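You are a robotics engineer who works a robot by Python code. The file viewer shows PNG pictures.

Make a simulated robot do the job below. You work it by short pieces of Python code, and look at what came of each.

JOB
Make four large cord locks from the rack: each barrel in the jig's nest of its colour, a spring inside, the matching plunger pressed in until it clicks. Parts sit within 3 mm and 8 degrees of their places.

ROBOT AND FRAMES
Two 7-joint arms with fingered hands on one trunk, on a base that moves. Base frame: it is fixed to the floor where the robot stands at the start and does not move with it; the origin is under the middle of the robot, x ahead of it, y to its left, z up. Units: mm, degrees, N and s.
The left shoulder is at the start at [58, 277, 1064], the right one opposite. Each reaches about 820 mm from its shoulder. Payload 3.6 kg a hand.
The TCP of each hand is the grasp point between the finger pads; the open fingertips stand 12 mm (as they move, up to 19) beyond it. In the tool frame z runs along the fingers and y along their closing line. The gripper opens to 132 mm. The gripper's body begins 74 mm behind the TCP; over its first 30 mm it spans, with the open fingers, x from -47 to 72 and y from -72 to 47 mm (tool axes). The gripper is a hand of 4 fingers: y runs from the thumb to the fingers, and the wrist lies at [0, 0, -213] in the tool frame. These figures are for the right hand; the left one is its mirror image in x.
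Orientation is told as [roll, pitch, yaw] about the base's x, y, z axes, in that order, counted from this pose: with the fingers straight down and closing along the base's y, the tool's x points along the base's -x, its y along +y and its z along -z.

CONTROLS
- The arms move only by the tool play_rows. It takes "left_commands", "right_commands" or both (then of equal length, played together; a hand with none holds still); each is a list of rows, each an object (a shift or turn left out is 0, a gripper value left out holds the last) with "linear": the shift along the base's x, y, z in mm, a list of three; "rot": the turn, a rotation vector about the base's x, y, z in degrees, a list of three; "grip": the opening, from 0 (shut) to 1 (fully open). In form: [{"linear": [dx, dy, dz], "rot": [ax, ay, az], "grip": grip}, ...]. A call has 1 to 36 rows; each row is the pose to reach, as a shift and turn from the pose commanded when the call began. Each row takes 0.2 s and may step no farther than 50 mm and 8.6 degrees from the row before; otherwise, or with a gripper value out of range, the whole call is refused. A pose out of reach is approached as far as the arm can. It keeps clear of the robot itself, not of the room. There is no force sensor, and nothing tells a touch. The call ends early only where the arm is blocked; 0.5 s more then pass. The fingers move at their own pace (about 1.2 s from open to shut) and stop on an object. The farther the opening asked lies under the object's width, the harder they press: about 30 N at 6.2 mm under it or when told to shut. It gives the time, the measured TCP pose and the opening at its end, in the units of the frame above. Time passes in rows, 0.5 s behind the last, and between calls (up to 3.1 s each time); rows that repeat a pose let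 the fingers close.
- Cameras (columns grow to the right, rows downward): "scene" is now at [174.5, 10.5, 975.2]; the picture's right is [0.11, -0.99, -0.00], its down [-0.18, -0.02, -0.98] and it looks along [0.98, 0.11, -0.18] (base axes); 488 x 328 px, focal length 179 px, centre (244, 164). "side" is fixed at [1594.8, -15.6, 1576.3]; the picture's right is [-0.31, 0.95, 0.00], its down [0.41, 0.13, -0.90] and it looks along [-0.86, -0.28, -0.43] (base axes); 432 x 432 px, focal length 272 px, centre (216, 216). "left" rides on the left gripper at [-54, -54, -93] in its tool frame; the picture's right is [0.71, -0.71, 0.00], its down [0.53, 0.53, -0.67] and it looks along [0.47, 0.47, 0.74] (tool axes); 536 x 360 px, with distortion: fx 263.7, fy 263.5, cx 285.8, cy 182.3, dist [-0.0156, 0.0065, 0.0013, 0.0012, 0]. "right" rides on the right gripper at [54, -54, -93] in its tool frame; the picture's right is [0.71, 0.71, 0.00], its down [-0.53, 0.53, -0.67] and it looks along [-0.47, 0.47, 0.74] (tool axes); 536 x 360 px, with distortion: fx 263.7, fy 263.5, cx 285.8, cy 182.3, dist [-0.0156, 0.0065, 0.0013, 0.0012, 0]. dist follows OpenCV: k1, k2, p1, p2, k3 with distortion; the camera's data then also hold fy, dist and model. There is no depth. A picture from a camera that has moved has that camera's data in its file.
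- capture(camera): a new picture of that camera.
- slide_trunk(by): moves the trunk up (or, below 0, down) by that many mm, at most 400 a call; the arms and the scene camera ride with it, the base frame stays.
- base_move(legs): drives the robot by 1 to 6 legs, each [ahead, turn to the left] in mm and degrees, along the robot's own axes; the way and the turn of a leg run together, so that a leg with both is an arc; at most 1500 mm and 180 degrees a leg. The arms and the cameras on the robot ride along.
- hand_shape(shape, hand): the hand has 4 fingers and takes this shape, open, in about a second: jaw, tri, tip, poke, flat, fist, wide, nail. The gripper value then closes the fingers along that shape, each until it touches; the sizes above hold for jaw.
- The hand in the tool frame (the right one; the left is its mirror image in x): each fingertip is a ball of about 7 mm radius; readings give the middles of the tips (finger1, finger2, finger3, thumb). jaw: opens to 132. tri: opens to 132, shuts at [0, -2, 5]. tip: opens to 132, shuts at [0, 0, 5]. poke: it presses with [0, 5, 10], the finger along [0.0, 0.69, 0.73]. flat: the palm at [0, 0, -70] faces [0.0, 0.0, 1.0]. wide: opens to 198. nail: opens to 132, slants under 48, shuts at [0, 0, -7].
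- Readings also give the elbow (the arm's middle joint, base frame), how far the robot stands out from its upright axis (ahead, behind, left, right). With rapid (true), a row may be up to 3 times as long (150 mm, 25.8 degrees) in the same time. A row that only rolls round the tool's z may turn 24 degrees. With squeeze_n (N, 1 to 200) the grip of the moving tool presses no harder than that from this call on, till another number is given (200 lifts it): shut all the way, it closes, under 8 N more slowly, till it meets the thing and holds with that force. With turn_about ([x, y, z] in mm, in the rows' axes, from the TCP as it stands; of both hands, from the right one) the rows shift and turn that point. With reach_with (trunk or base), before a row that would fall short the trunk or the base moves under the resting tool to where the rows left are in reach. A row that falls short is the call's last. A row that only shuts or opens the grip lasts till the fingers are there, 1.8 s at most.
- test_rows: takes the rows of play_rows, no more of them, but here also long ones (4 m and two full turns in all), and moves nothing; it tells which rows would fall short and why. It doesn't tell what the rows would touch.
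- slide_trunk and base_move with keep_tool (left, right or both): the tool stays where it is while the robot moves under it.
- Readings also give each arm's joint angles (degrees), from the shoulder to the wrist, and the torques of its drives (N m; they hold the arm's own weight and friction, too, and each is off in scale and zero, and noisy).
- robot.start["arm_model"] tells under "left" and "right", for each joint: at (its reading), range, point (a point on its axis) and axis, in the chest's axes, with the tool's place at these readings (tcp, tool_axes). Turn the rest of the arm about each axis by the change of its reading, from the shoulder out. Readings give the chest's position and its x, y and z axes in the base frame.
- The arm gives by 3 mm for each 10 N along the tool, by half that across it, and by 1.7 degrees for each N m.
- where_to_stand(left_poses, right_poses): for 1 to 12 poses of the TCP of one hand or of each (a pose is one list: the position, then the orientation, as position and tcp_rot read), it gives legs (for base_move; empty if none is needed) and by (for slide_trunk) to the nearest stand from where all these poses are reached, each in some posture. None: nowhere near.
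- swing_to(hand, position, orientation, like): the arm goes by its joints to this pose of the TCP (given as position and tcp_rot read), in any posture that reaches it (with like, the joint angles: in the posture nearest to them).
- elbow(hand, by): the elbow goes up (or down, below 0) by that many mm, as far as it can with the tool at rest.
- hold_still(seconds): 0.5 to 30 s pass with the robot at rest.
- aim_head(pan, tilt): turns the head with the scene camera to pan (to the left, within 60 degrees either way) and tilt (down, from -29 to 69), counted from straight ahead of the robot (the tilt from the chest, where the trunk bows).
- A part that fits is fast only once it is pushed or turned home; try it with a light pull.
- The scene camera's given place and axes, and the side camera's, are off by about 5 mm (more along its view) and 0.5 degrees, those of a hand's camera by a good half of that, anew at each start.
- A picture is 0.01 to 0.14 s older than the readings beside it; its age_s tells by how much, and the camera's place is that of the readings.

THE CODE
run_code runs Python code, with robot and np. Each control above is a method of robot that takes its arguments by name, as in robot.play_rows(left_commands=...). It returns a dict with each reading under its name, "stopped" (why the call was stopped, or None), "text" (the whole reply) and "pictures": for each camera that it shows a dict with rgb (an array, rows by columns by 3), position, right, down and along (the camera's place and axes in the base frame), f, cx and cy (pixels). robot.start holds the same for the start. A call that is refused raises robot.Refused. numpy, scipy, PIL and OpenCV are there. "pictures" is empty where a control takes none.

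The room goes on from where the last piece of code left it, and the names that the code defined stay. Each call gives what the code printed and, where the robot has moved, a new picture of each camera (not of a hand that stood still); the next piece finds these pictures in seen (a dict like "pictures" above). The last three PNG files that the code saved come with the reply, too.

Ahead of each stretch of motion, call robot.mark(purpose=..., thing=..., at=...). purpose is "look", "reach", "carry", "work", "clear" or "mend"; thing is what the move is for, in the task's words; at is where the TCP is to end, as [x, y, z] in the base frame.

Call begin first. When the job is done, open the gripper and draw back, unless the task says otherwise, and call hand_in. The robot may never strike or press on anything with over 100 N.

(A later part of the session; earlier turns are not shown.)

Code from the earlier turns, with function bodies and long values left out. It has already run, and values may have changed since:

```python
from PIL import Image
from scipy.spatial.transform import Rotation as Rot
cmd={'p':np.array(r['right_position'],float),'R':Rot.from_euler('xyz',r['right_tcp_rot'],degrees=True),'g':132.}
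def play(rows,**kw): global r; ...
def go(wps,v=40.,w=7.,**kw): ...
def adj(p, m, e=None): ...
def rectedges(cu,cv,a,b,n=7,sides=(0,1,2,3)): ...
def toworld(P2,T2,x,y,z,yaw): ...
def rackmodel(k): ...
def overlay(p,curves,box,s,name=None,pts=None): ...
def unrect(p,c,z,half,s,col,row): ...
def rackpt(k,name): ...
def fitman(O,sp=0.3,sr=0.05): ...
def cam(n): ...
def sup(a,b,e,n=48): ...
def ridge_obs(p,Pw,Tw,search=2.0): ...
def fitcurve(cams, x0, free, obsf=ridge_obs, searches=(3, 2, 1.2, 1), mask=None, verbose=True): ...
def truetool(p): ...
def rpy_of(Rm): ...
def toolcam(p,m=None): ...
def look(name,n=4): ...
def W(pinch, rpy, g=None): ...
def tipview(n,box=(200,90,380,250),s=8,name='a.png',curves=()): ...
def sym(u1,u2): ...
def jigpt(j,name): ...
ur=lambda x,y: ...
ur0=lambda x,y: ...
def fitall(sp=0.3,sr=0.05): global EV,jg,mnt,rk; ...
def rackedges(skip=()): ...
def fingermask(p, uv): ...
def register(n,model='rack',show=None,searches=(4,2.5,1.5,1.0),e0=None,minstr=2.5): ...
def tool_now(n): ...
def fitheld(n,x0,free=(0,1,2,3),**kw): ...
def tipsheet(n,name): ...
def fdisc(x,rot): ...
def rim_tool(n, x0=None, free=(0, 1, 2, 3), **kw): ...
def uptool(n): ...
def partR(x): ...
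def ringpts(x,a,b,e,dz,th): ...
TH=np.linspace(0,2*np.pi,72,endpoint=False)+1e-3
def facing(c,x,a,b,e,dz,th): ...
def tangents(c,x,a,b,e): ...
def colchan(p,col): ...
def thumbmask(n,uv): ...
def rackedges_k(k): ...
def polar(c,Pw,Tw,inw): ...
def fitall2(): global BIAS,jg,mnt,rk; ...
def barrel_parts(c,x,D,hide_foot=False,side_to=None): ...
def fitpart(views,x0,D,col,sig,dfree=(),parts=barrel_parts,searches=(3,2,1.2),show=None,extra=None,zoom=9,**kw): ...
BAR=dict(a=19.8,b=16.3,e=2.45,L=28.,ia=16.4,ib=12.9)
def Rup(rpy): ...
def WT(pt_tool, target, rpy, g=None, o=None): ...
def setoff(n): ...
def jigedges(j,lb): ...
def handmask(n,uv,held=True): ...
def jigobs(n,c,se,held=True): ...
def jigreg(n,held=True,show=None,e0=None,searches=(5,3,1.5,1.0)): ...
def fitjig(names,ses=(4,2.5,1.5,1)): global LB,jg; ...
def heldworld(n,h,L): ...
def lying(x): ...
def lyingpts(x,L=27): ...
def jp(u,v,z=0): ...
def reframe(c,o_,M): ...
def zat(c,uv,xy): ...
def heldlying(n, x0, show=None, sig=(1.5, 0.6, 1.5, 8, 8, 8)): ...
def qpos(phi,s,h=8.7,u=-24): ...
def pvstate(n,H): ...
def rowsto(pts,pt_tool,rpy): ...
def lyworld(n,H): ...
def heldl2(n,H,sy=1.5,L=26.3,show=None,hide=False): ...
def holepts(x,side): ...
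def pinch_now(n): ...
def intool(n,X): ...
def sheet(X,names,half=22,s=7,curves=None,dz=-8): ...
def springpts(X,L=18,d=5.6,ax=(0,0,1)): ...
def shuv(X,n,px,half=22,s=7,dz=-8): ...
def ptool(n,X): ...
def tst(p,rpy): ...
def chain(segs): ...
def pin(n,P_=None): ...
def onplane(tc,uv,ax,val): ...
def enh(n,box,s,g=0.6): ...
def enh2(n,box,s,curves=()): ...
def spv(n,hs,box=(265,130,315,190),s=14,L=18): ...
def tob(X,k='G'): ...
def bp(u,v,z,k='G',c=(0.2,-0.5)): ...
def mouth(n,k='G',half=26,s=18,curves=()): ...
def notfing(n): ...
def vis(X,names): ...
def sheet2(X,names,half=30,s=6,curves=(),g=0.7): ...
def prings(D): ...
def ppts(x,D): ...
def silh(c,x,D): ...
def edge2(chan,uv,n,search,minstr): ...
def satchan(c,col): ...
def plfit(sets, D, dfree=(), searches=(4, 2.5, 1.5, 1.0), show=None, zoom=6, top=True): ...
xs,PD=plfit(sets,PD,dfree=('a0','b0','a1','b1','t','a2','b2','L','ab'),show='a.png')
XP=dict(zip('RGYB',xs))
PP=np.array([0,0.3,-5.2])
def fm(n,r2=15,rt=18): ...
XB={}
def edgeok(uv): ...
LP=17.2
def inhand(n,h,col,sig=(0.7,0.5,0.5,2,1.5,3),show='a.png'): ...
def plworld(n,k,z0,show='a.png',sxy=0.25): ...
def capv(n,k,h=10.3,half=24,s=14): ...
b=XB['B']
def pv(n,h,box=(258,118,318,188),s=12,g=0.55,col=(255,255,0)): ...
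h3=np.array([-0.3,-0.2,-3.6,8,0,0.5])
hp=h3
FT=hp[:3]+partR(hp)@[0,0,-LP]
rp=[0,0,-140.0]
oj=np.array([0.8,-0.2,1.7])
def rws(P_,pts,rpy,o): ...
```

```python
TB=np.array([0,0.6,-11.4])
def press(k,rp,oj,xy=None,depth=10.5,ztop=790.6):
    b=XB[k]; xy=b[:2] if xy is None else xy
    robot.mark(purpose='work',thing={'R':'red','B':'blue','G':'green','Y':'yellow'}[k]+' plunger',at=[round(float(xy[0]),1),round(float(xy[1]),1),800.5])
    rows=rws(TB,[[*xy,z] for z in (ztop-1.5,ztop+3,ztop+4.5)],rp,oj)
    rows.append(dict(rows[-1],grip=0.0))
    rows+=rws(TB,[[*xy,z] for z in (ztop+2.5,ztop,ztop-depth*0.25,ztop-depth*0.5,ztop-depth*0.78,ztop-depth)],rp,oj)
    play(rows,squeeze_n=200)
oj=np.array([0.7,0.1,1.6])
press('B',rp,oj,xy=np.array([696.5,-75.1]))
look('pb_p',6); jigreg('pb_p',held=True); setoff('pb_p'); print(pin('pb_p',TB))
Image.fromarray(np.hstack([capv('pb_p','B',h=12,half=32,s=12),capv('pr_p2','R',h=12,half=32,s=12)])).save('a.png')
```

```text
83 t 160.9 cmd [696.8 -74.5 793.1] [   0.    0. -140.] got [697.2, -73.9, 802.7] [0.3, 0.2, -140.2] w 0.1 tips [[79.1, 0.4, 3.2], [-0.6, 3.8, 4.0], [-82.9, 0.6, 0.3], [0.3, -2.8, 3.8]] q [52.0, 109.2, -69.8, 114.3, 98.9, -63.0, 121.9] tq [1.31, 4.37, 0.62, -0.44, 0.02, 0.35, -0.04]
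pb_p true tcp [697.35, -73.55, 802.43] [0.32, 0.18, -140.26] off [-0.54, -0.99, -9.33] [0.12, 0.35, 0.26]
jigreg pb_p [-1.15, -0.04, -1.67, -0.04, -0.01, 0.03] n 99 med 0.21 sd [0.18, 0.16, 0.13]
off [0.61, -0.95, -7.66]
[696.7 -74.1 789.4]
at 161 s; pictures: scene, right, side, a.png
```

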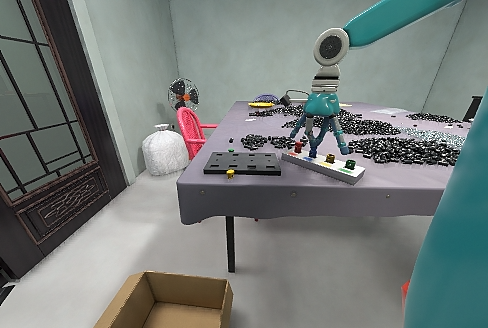

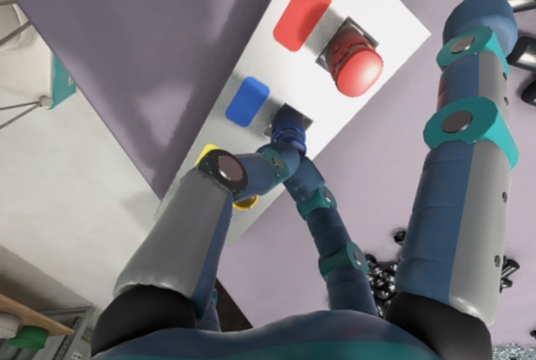

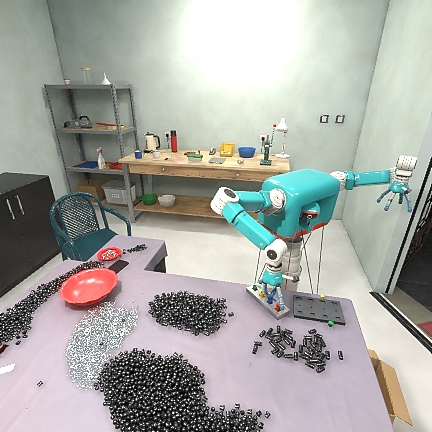

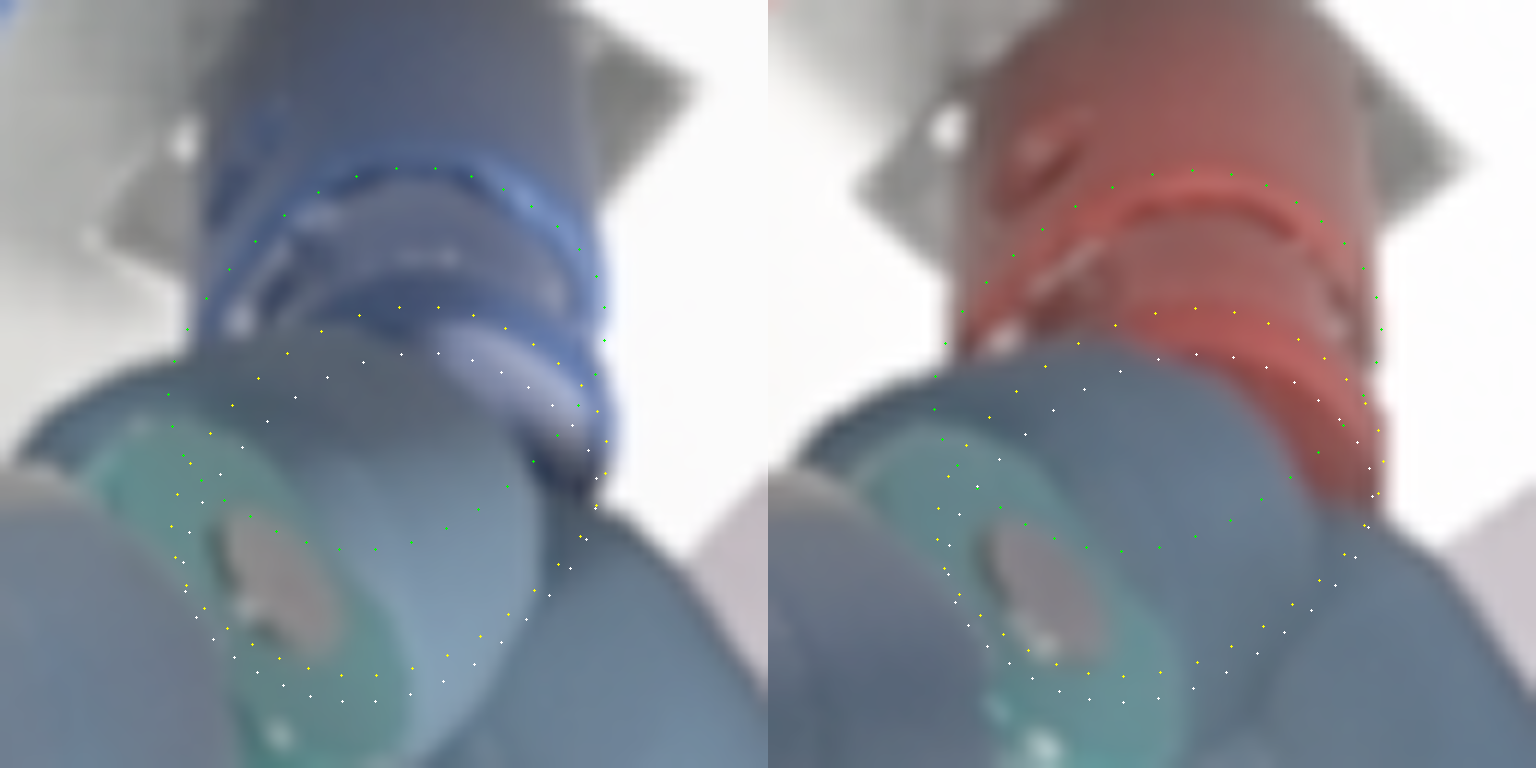

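```python
def pull(k,rp,oj,xy=None,g=20):
    b=XB[k]; xy=b[:2] if xy is None else xy
    rows=[{'linear':[0,0,4]},{'linear':[0,0,9.5]}]+rws(PP,[[*xy,799]],rp,oj)
    rows.append(dict(rows[-1],grip=g/132))
    rows+=rws(PP,[[*xy,z] for z in (796,791.5,789,788.2)],rp,oj)
    play(rows,squeeze_n=3)
pull('B',rp,oj,xy=np.array([696.5,-75.1]))
look('pb_t0',6); jigreg('pb_t0',held=True); setoff('pb_t0'); print(pin('pb_t0',PP))
xr=plworld('pb_t0','B',790,show='b.png',sxy=0.1)
d=np.r_[(xr[:2]-pin('pb_t0',PP)[:2])*0.7,788.3-pin('pb_t0',PP)[2]]; print(d)
if np.abs(d).max()<1.6:
    play([{'linear':d.tolist()},{'linear':d.tolist(),'grip':0.0},{'linear':d.tolist(),'grip':0.0},{'linear':(d+[0,0,1.8]).tolist()},{'linear':(d+[0,0,3.5]).tolist()}],squeeze_n=3)
    look('pb_t1',8); jigreg('pb_t1',held=True); setoff('pb_t1'); print(pin('pb_t1',PP))
    Image.fromarray(np.hstack([capv('pb_t0','B',h=12,half=32,s=12),capv('pb_t1','B',h=12,half=32,s=12)])).save('a.png')
```

```text
84 t 163.3 cmd [697.  -74.8 795. ] [   0.    0. -140.] got [696.6, -76.1, 795.5] [0.1, -0.2, -140.2] w 19.9 tips [[95.9, 0.0, -10.1], [-0.4, 17.1, 5.0], [-96.9, -0.4, -9.9], [-0.4, -16.9, 4.6]] q [51.4, 108.9, -69.9, 114.3, 98.8, -62.4, 121.9] tq [7.36, 10.2, 4.66, -1.82, -0.05, 0.04, -0.05]
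pb_t0 true tcp [696.57, -75.94, 795.76] [0.03, -0.25, -140.22] off [0.43, 1.17, -0.76] [0.18, -0.17, 0.22]
jigreg pb_t0 [-0.96, 1.39, -1.1, -0.06, -0.0, 0.02] n 88 med 0.25 sd [0.17, 0.15, 0.15]
off [1.4, -0.22, 0.34]
[695.8 -74.8 789.5]
B [696.64, -75.17, 789.25, 48.08, 2.03, -0.26] sd [0.04, 0.1, 0.14, 1.21, 0.46, 0.55] [75]
[ 0.6 -0.3 -1.2]
85 t 165.1 cmd [697.6 -75.  797.3] [   0.    0. -140.] got [698.0, -75.2, 797.4] [0.1, -0.2, -140.2] w 12.9 tips [[85.1, -0.7, -1.0], [-0.1, 12.1, 5.4], [-91.2, 0.4, -4.7], [0.1, -11.9, 3.9]] q [51.4, 108.9, -69.8, 114.0, 99.0, -62.7, 121.7] tq [8.24, 9.22, 5.07, -2.04, -0.02, -0.1, -0.05]
pb_t1 true tcp [697.85, -75.37, 797.64] [0.17, -0.3, -140.23] off [-0.25, 0.34, -0.3] [0.32, -0.12, 0.23]
jigreg pb_t1 [-0.7, 0.72, -1.67, -0.04, -0.02, -0.03] n 95 med 0.21 sd [0.17, 0.15, 0.14]
off [0.45, -0.38, 1.37]
[697.3 -74.9 790.8]
at 165 s; pictures: scene, right, side, b.png, a.png
```

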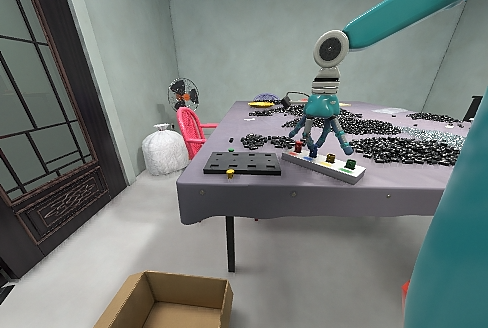

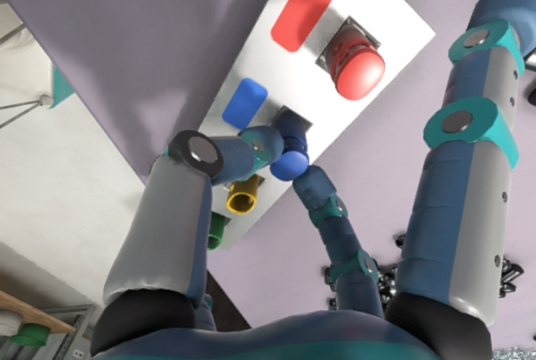

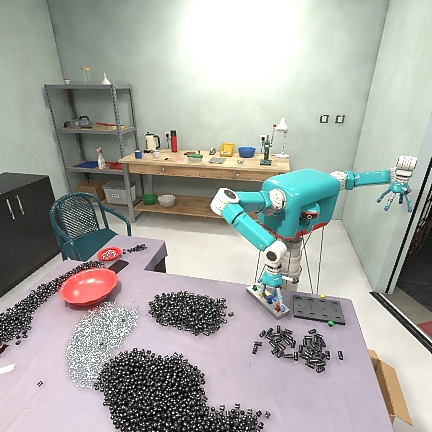

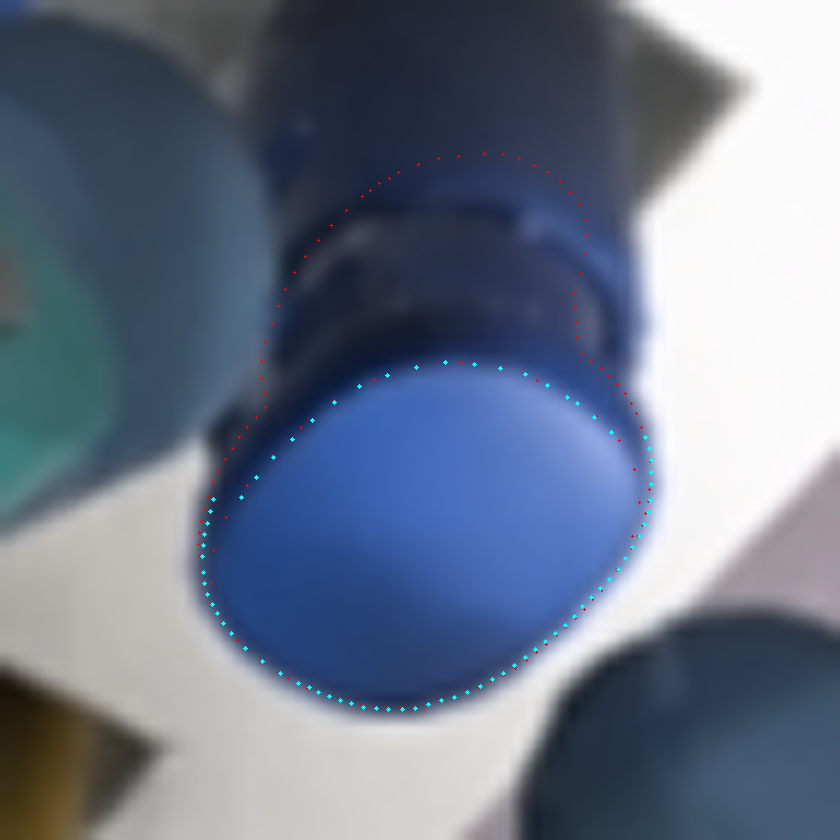

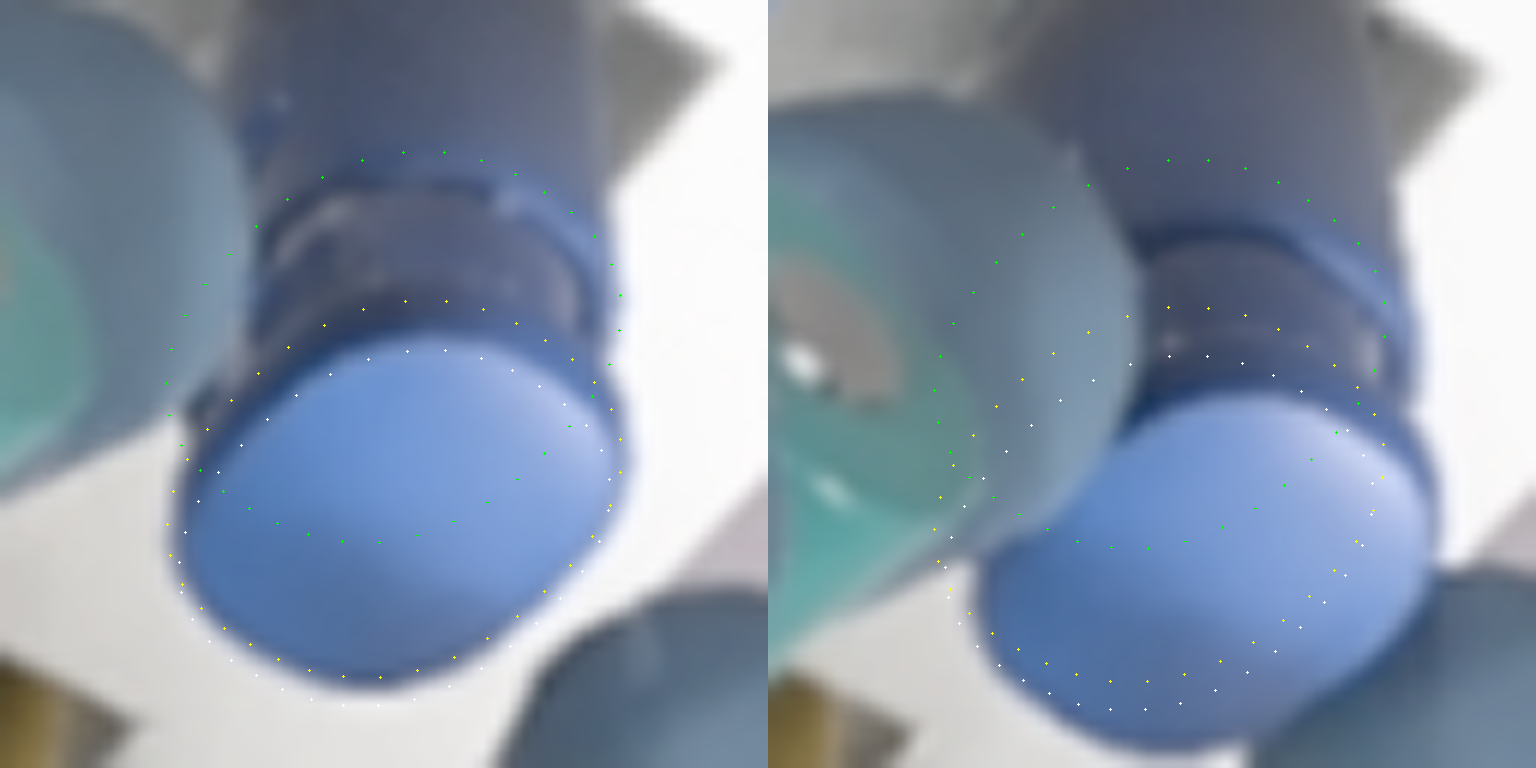

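```python
robot.mark(purpose='clear',thing='blue cord lock',at=[696,-75,807])
play([{'linear':[-0.7,0,-1.5]},{'linear':[-1.0,0.1,-3.1]},{'linear':[-1.0,0.1,-3.1],'grip':23/132}])
look('pb_done',6); jigreg('pb_done',held=True); xr=plworld('pb_done','B',789.5,show='b.png',sxy=0.1)
robot.mark(purpose='reach',thing='green plunger',at=[728,163,761])
x=XP['G']; o=np.array([0.4,0.0,0.3]); yg=-4
rows=chain([([(cmd['p']+[0,0,14],[0,0,-140],None),WT(PP,[701,-40,808],-122,o=o),WT(PP,[724,135,800],-20,o=o),WT(PP,[*x[:2],783],yg,o=o),WT(PP,[*x[:2],771],yg,o=o)],25,7.2),([WT(PP,[*x[:2],762],yg,o=o)],7,6)])
for rw in rows:
    p_=cmd['p']+rw['linear']; R_=(Rot.from_rotvec(np.radians(rw['rot']))*cmd['R']).as_matrix(); f3=p_+R_@[92,0,6]; f1=p_+R_@[-92,0,6]
    print(np.round(p_).tolist(),np.round(f3).tolist(),np.round(f1).tolist())
```

```text
86 t 167.0 cmd [696.6 -74.9 794.2] [   0.    0. -140.] got [697.7, -75.9, 793.8] [0.1, -0.2, -140.2] w 22.4 tips [[90.4, 0.1, -4.5], [0.1, 17.8, 5.5], [-95.4, 0.5, -9.0], [0.2, -17.7, 4.9]] q [51.1, 108.8, -70.0, 114.2, 98.6, -62.1, 122.0] tq [7.89, 9.46, 4.85, -1.66, -0.1, -0.05, -0.02]
pb_done true tcp [695.94, -74.76, 794.08] [0.02, -0.17, -140.16] off [0.67, -0.17, 0.16] [0.12, -0.12, 0.16]
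jigreg pb_done [-0.1, -0.55, -1.61, -0.05, -0.01, -0.0] n 84 med 0.17 sd [0.17, 0.15, 0.14]
B [696.76, -75.19, 789.36, 47.46, 2.02, -0.87] sd [0.04, 0.1, 0.13, 1.21, 0.46, 0.54] [88]
[697.0, -75.0, 807.0] [626.0, -134.0, 813.0] [767.0, -16.0, 813.0]
[697.0, -68.0, 811.0] [630.0, -131.0, 817.0] [764.0, -5.0, 817.0]
[700.0, -52.0, 813.0] [642.0, -124.0, 819.0] [757.0, 20.0, 819.0]
[701.0, -37.0, 813.0] [654.0, -117.0, 819.0] [748.0, 42.0, 819.0]
[703.0, -25.0, 813.0] [666.0, -109.0, 819.0] [741.0, 59.0, 819.0]
[705.0, -13.0, 813.0] [677.0, -101.0, 819.0] [732.0, 74.0, 819.0]
[706.0, -2.0, 813.0] [689.0, -92.0, 819.0] [723.0, 89.0, 819.0]
[708.0, 10.0, 813.0] [701.0, -82.0, 819.0] [714.0, 102.0, 819.0]
[709.0, 21.0, 813.0] [713.0, -71.0, 819.0] [705.0, 113.0, 819.0]
[711.0, 32.0, 812.0] [725.0, -58.0, 818.0] [696.0, 123.0, 818.0]
[712.0, 44.0, 812.0] [737.0, -45.0, 818.0] [687.0, 132.0, 818.0]
[713.0, 55.0, 812.0] [749.0, -30.0, 818.0] [678.0, 140.0, 818.0]
[715.0, 66.0, 811.0] [760.0, -15.0, 817.0] [670.0, 146.0, 817.0]
[716.0, 77.0, 810.0] [770.0, 2.0, 816.0] [662.0, 151.0, 816.0]
[718.0, 88.0, 810.0] [780.0, 20.0, 816.0] [656.0, 156.0, 816.0]
[719.0, 99.0, 809.0] [789.0, 39.0, 815.0] [650.0, 159.0, 815.0]
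[721.0, 110.0, 808.0] [797.0, 59.0, 814.0] [645.0, 162.0, 814.0]
[722.0, 122.0, 807.0] [804.0, 79.0, 813.0] [641.0, 164.0, 813.0]
[724.0, 133.0, 806.0] [810.0, 100.0, 812.0] [638.0, 166.0, 812.0]
[726.0, 147.0, 802.0] [816.0, 127.0, 808.0] [636.0, 168.0, 808.0]
[728.0, 161.0, 794.0] [820.0, 152.0, 800.0] [637.0, 169.0, 800.0]
[728.0, 163.0, 786.0] [820.0, 157.0, 792.0] [637.0, 169.0, 792.0]
[728.0, 163.0, 776.0] [820.0, 157.0, 782.0] [637.0, 169.0, 782.0]
[728.0, 163.0, 775.0] [820.0, 157.0, 781.0] [637.0, 169.0, 781.0]
[728.0, 163.0, 772.0] [820.0, 157.0, 778.0] [637.0, 169.0, 778.0]
[728.0, 163.0, 769.0] [820.0, 157.0, 775.0] [637.0, 169.0, 775.0]
[728.0, 163.0, 768.0] [820.0, 157.0, 774.0] [637.0, 169.0, 774.0]
at 167 s; pictures: scene, right, side, b.png
```

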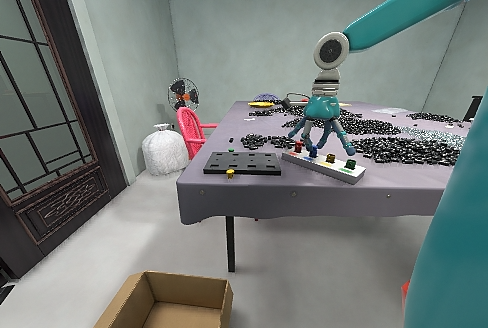

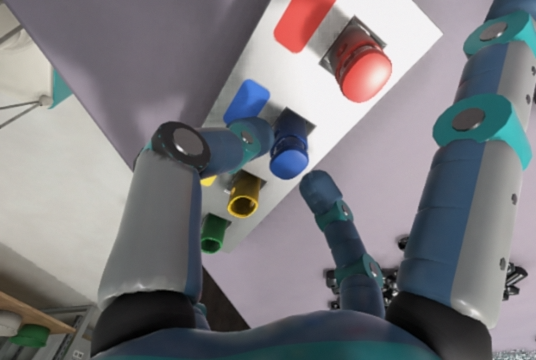

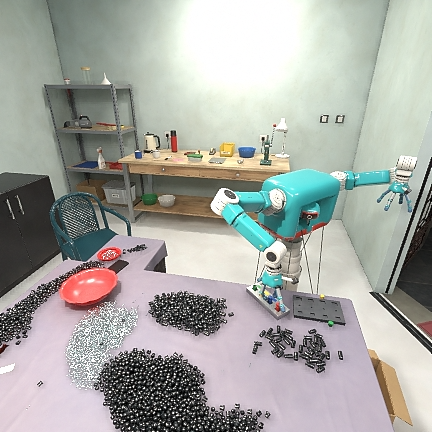

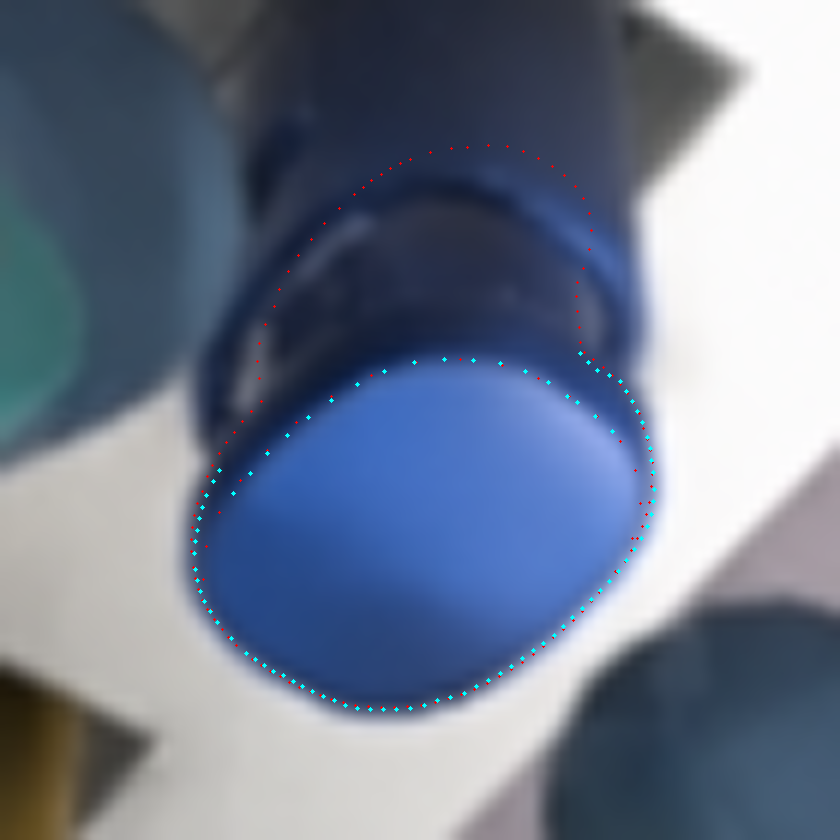

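```python
play(rows)
look('pg_pre',6); register('pg_pre',show='b.png'); print(pin('pg_pre',PP),x[:3]); setoff('pg_pre')
xs_,_=plfit([dict(col='G',x=x,sig=[1,1,.05,3,.05,.05],zmin=750,views=[(cam('pg_pre'),fm('pg_pre'))])],PD,show='a.png',zoom=12,searches=(2.5,1.5,1))
print(intool('pg_pre',xs_[0]))
```

```text
87 t 172.6 cmd [728.5 163.  767.5] [ 0.  0. -4.] got [729.3, 163.4, 767.9] [-0.2, -0.1, -3.9] w 22.4 tips [[96.0, 0.2, -9.7], [0.1, 17.8, 5.5], [-96.0, -0.1, -9.2], [0.2, -17.7, 4.9]] q [69.6, 64.9, -70.4, 75.7, 89.4, -79.4, -7.7] tq [17.89, 6.89, 5.38, -0.86, -0.16, 0.03, 0.01]
pg_pre true tcp [729.43, 163.56, 766.27] [-0.07, -0.05, -3.92] off [-0.96, -0.56, 1.23] [0.08, 0.04, -0.08]
reg pg_pre [0.21, -0.4, 0.76, -0.02, -0.02, -0.04] n 76 med 0.12 sd [0.16, 0.14, 0.15]
[729.7 163.5 761.8] [728.1 163.3 757.3]
off [-1.17, -0.16, 0.46]
G [728.76, 163.44, 757.28, 68.65, -0.02, -0.01] sd [0.05, 0.06, 0.05, 1.06, 0.05, 0.05] [73]
[-0.9  0.2 -9.8 72.6  0.1  0. ]
at 173 s; pictures: scene, right, side, b.png, a.png
```

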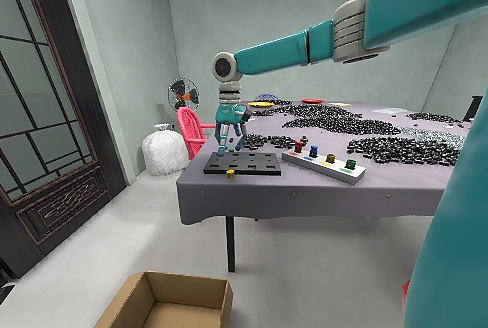

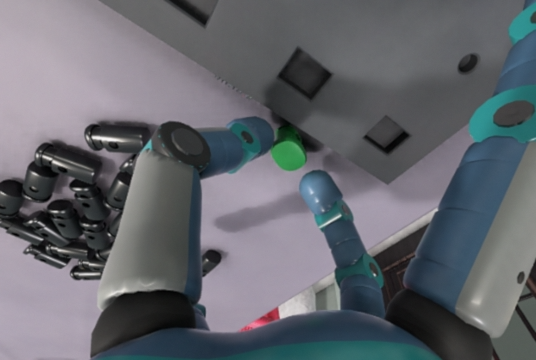

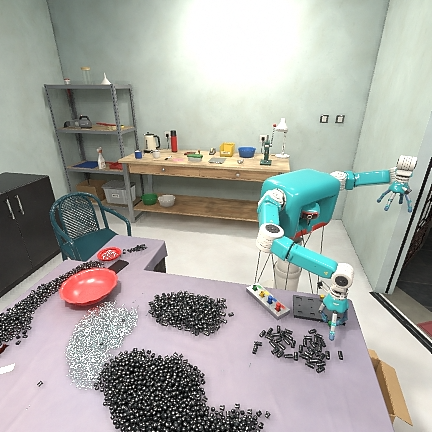

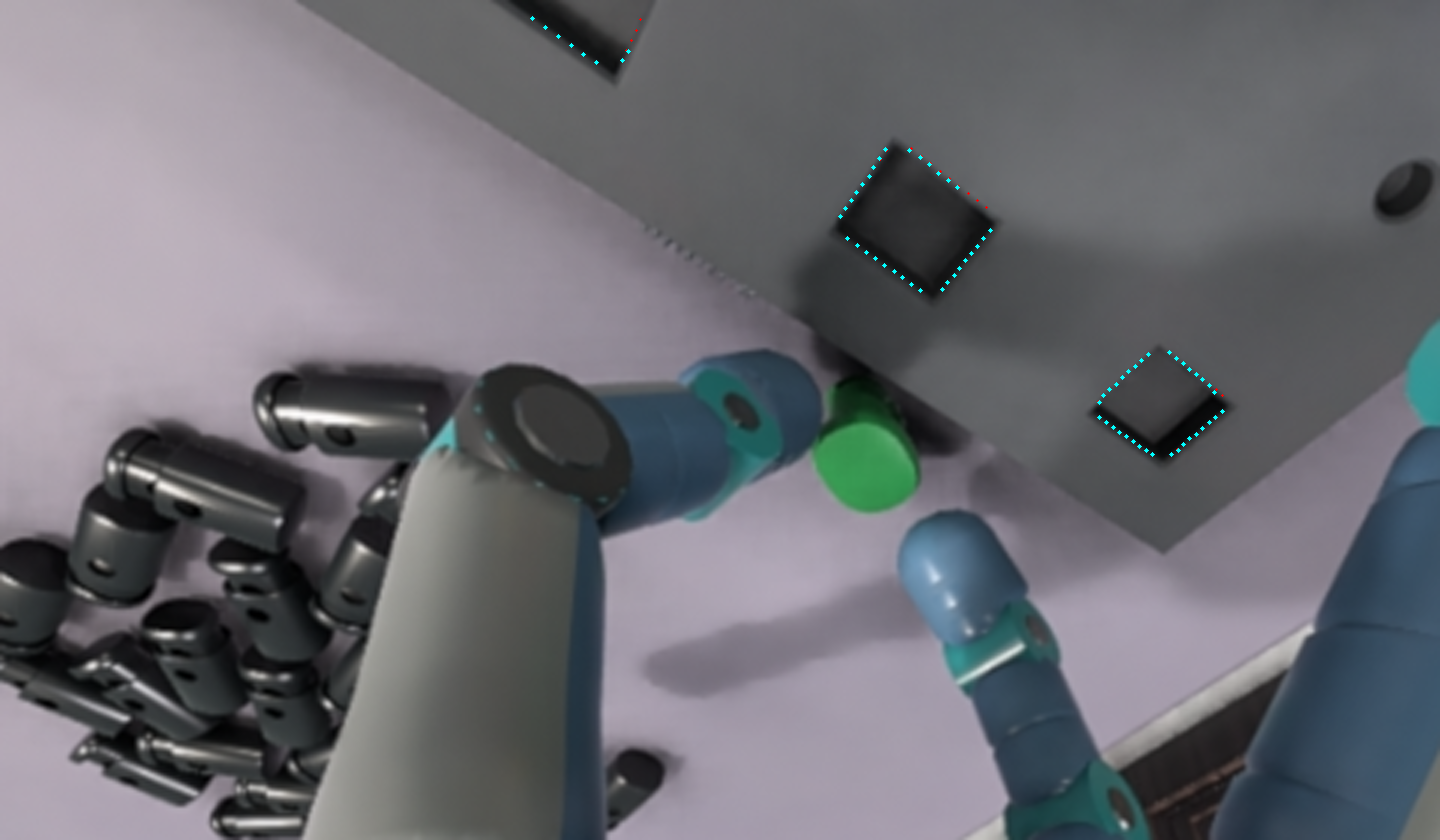

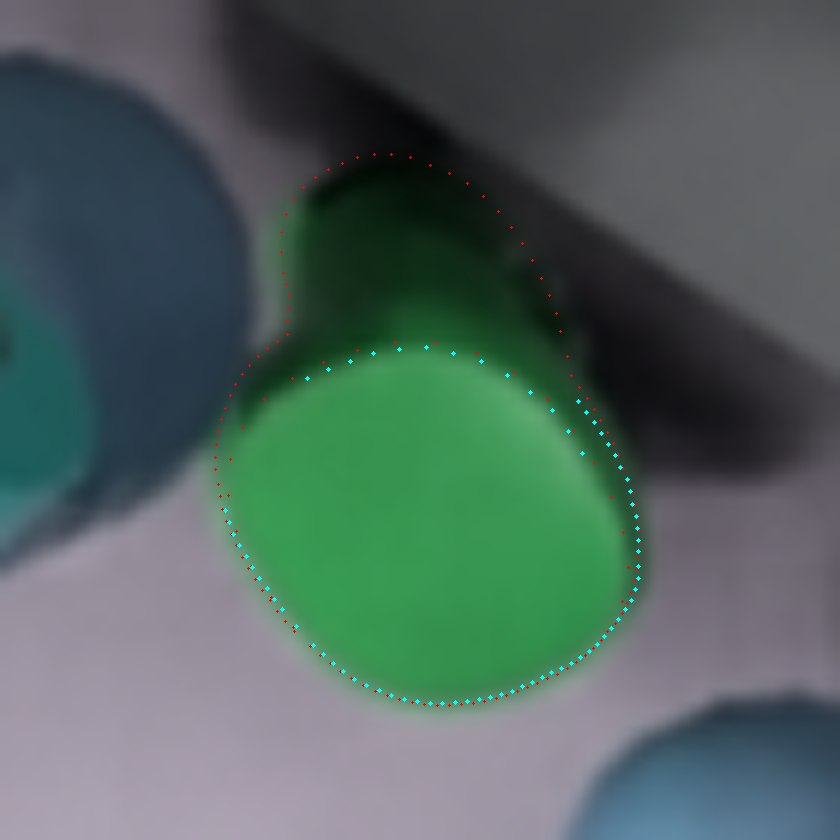

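```python
xs_,_=plfit([dict(col='G',x=x,sig=[1,1,.3,5,.05,.05],zmin=750,views=[(cam(n),None) for n in ['s3_at','s4_at','v2b','pr_at','s3_pre']]+[(cam('pg_pre'),fm('pg_pre'))])],PD,searches=(2.5,1.5,1)); xg=xs_[0]
tg=(xg[:2]+np.array([728.76,163.44]))/2
o=np.array([-0.7,-0.1,0.5]); yg=-6
go([WT(PP,[*tg,755.6],yg,o=o)],v=4)
look('pg_at',6); register('pg_at'); print(pin('pg_at',PP),tg); setoff('pg_at')
xs_,_=plfit([dict(col='G',x=np.r_[tg,757.3,xg[3],0,0],sig=[1,1,.05,1.5,.05,.05],zmin=750,views=[(cam('pg_at'),fm('pg_at'))])],PD,show='a.png',zoom=12,searches=(2.5,1.5,1))
print(intool('pg_at',xs_[0]))
```

```text
G [727.98, 163.46, 757.47, 74.06, -0.01, -0.02] sd [0.02, 0.02, 0.03, 0.6, 0.05, 0.05] [61, 63, 72, 65, 63, 41]
88 t 173.8 cmd [727.6 163.1 761.3] [ 0.  0. -6.] got [726.5, 162.5, 761.3] [-0.3, 0.1, -6.1] w 22.4 tips [[96.0, 0.2, -9.7], [0.1, 17.8, 5.5], [-96.0, -0.1, -9.2], [0.2, -17.7, 4.9]] q [68.9, 64.6, -70.4, 75.7, 89.1, -78.9, -5.5] tq [18.64, 7.14, 5.38, -0.49, -0.05, -0.21, 0.01]
pg_at true tcp [727.39, 161.94, 760.81] [-0.32, -0.01, -6.1] off [0.25, 1.11, 0.49] [0.32, -0.03, 0.1]
reg pg_at [0.46, 0.08, 0.77, -0.07, -0.02, -0.05] n 77 med 0.09 sd [0.15, 0.14, 0.11]
[727.9 162.3 756.4] [728.4 163.5]
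off [-0.21, 1.03, -0.28]
G [729.16, 163.38, 757.29, 71.32, -0.0, 0.01] sd [0.05, 0.05, 0.05, 0.89, 0.05, 0.05] [80]
[ 1.2  1.5 -4.3 77.4  0.3  0. ]
at 174 s; pictures: scene, right, side, a.png
```

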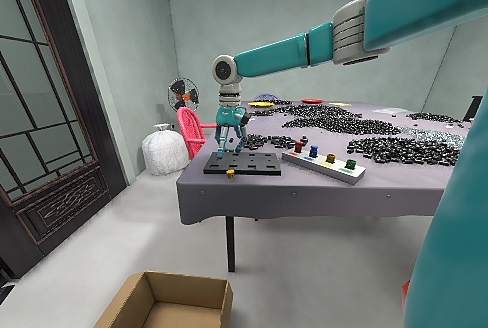

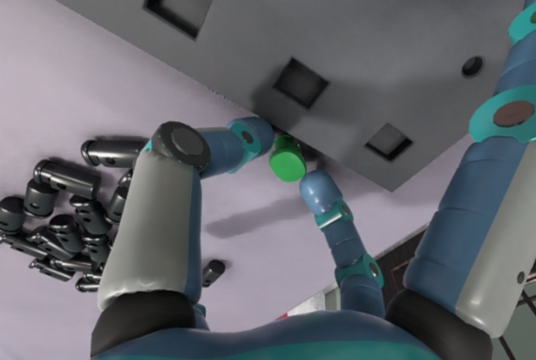

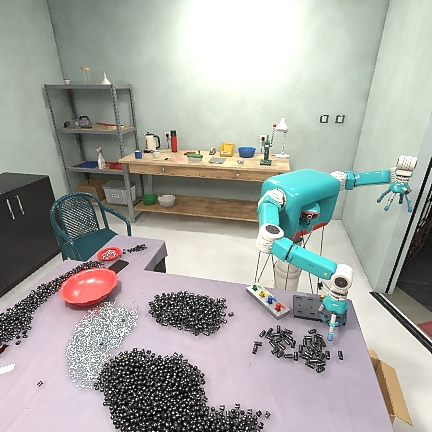

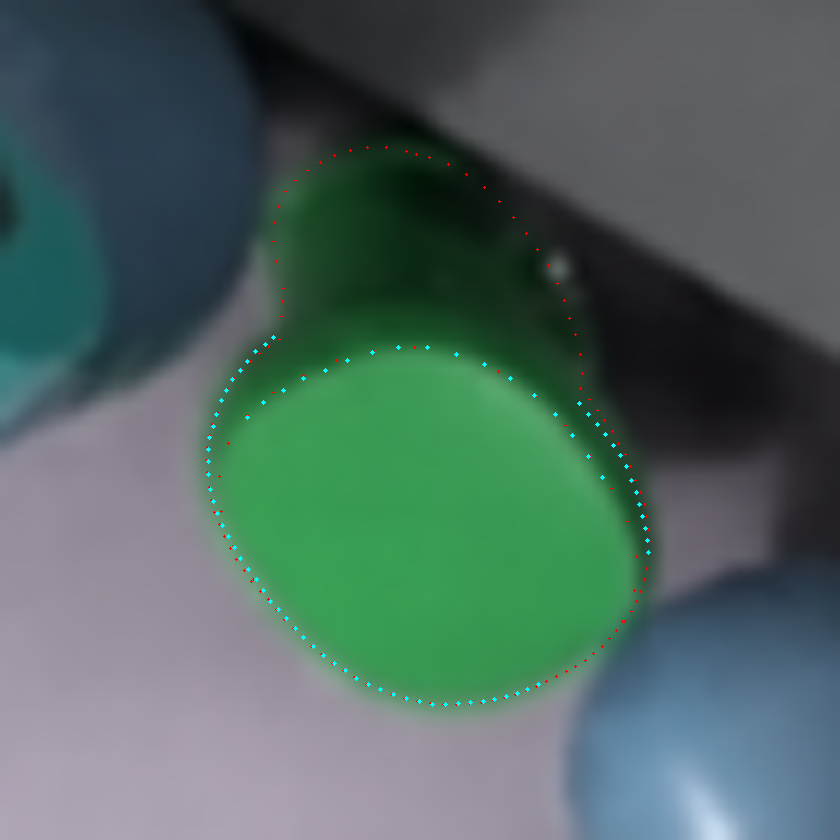

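```python
d=[0.9,0.6,-0.5]
play([{'linear':d},{'linear':d},{'linear':d,'grip':0.0},{'linear':d,'grip':0.0}],squeeze_n=3)
look('pg_grip',6); register('pg_grip'); print(pin('pg_grip',PP)); setoff('pg_grip')
xs_,_=plfit([dict(col='G',x=np.r_[728.8,163.2,757.6,72.5,0,0],sig=[1,1,.05,4,1,1],views=[(cam('pg_grip'),fm('pg_grip'))])],PD,show='a.png',zoom=12,searches=(2.5,1.5,1))
hp=intool('pg_grip',xs_[0]); print(hp)
```

```text
89 t 175.3 cmd [728.5 163.7 760.8] [ 0.  0. -6.] got [728.2, 163.2, 763.2] [-0.3, 0.1, -6.0] w 14.6 tips [[89.1, 0.2, -3.9], [-0.8, 14.5, 6.2], [-89.0, 0.2, -4.3], [-0.3, -13.2, 5.6]] q [69.0, 64.4, -70.4, 75.1, 89.1, -78.9, -5.8] tq [19.04, 7.84, 5.27, -0.45, -0.08, -0.09, -0.02]
pg_grip true tcp [728.03, 162.4, 760.35] [-0.26, 0.0, -6.04] off [0.51, 1.26, 0.45] [0.26, -0.03, 0.04]
reg pg_grip [1.27, 0.66, 0.1, -0.04, -0.03, -0.02] n 80 med 0.12 sd [0.15, 0.13, 0.12]
[729.3 163.3 755.3]
off [-0.76, 0.6, 0.35]
G [729.03, 163.44, 757.59, 75.47, -0.88, -0.01] sd [0.05, 0.11, 0.05, 1.09, 0.54, 0.29] [61]
[-0.3  0.4 -2.9 81.5 -0.6 -0.1]
at 175 s; pictures: scene, right, side, a.png
```

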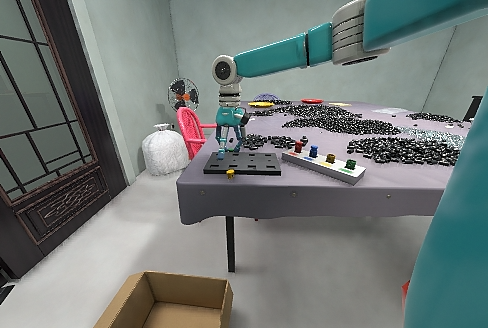

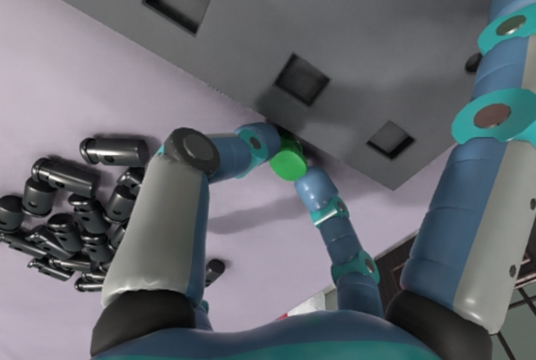

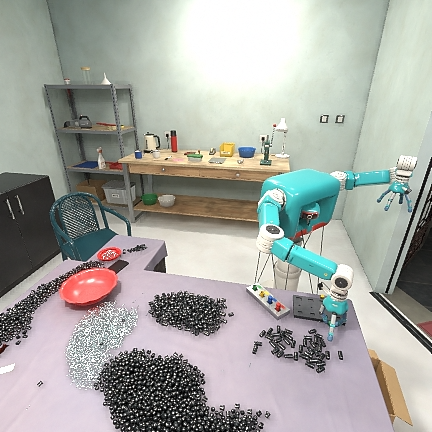

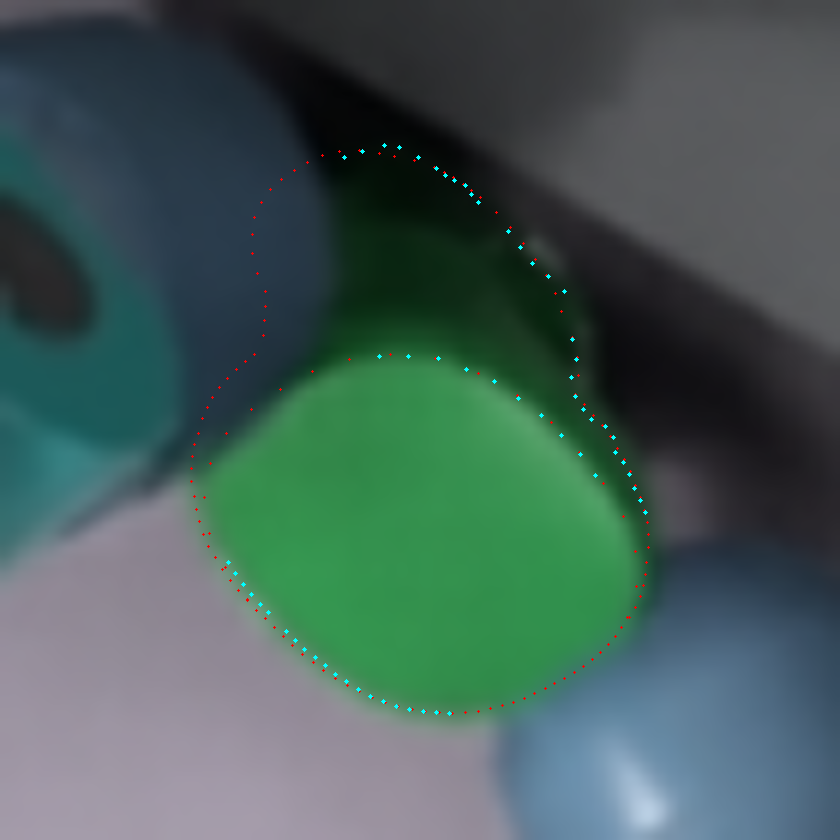

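```python
hp=np.array([-0.2,0.5,-2.9,80.5,0,0]); FT=hp[:3]+partR(hp)@[0,0,-LP]; b=XB['G']
robot.mark(purpose='carry',thing='green plunger',at=[636,-149,794])
oj=np.array([0.7,0.3,0.2]); rp=[0,0,b[3]-hp[3]]
rows=chain([([(cmd['p']+[0,0,15],[0,0,-6],None),WT(FT,[722,140,775],-8,o=oj),WT(FT,[690,40,792],-17,o=oj),WT(FT,[643,-127,791],-29.5,o=oj),WT(FT,[*b[:2],787],rp,o=oj)],28,6),
            ([WT(FT,[*b[:2],782],rp,o=oj)],5,6)])
print(len(rows)); play([{'linear':[0,0,3.5],'rot':[0,0,0]}]+rows)
look('pg_hov',8); jigreg('pg_hov',held=True,show='c.png'); setoff('pg_hov')
h2=inhand('pg_hov',hp,'G',sig=(0.7,0.5,0.3,5,1,1),show=None); heldworld('pg_hov',h2,LP); heldworld('pg_hov',hp,LP); print(b)
Image.fromarray(np.hstack([pv('pg_hov',hp,col=(255,0,0)),pv('pg_hov',h2,col=(255,0,0))])).save('a.png')
tipview('pg_hov',name='b.png',curves=[(ringpts(b,BAR['a'],BAR['b'],BAR['e'],0,TH)[0],(255,0,0))])
```

```text
18
90 t 179.4 cmd [ 636.8 -149.7  802.3] [  0.   0. -31.] got [637.0, -149.3, 803.5] [0.1, -0.1, -31.1] w 14.8 tips [[86.4, 0.1, -1.4], [0.1, 14.5, 4.4], [-85.4, 0.8, -1.7], [-0.3, -13.2, 5.6]] q [50.2, 125.6, -79.6, 130.3, 98.0, -51.0, 10.8] tq [2.81, 8.11, 3.74, -1.61, -0.13, -0.01, 0.04]
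pg_hov true tcp [636.19, -149.57, 801.05] [0.04, -0.22, -31.17] off [0.62, -0.16, 1.25] [0.07, 0.21, 0.17]
jigreg pg_hov [-0.07, 0.42, 0.1, 0.02, -0.02, 0.05] n 132 med 0.23 sd [0.16, 0.16, 0.21]
off [0.69, -0.58, 1.15]
G [-0.02, 0.49, -3.27, 84.75, -0.49, -0.09] sd [0.13, 0.19, 0.25, 1.13, 0.5, 0.27] [64]
tcp [636.13, -149.15, 801.15] foot [636.38, -148.89, 780.68] top [636.38, -148.72, 797.88] yaw 53.6
tcp [636.13, -149.15, 801.15] foot [636.29, -148.64, 781.05] top [636.23, -148.62, 798.25] yaw 49.3
[ 636.2 -149.5  778.3   49.5    0.     0. ]
at 179 s; pictures: scene, right, side, c.png, a.png, b.png
```

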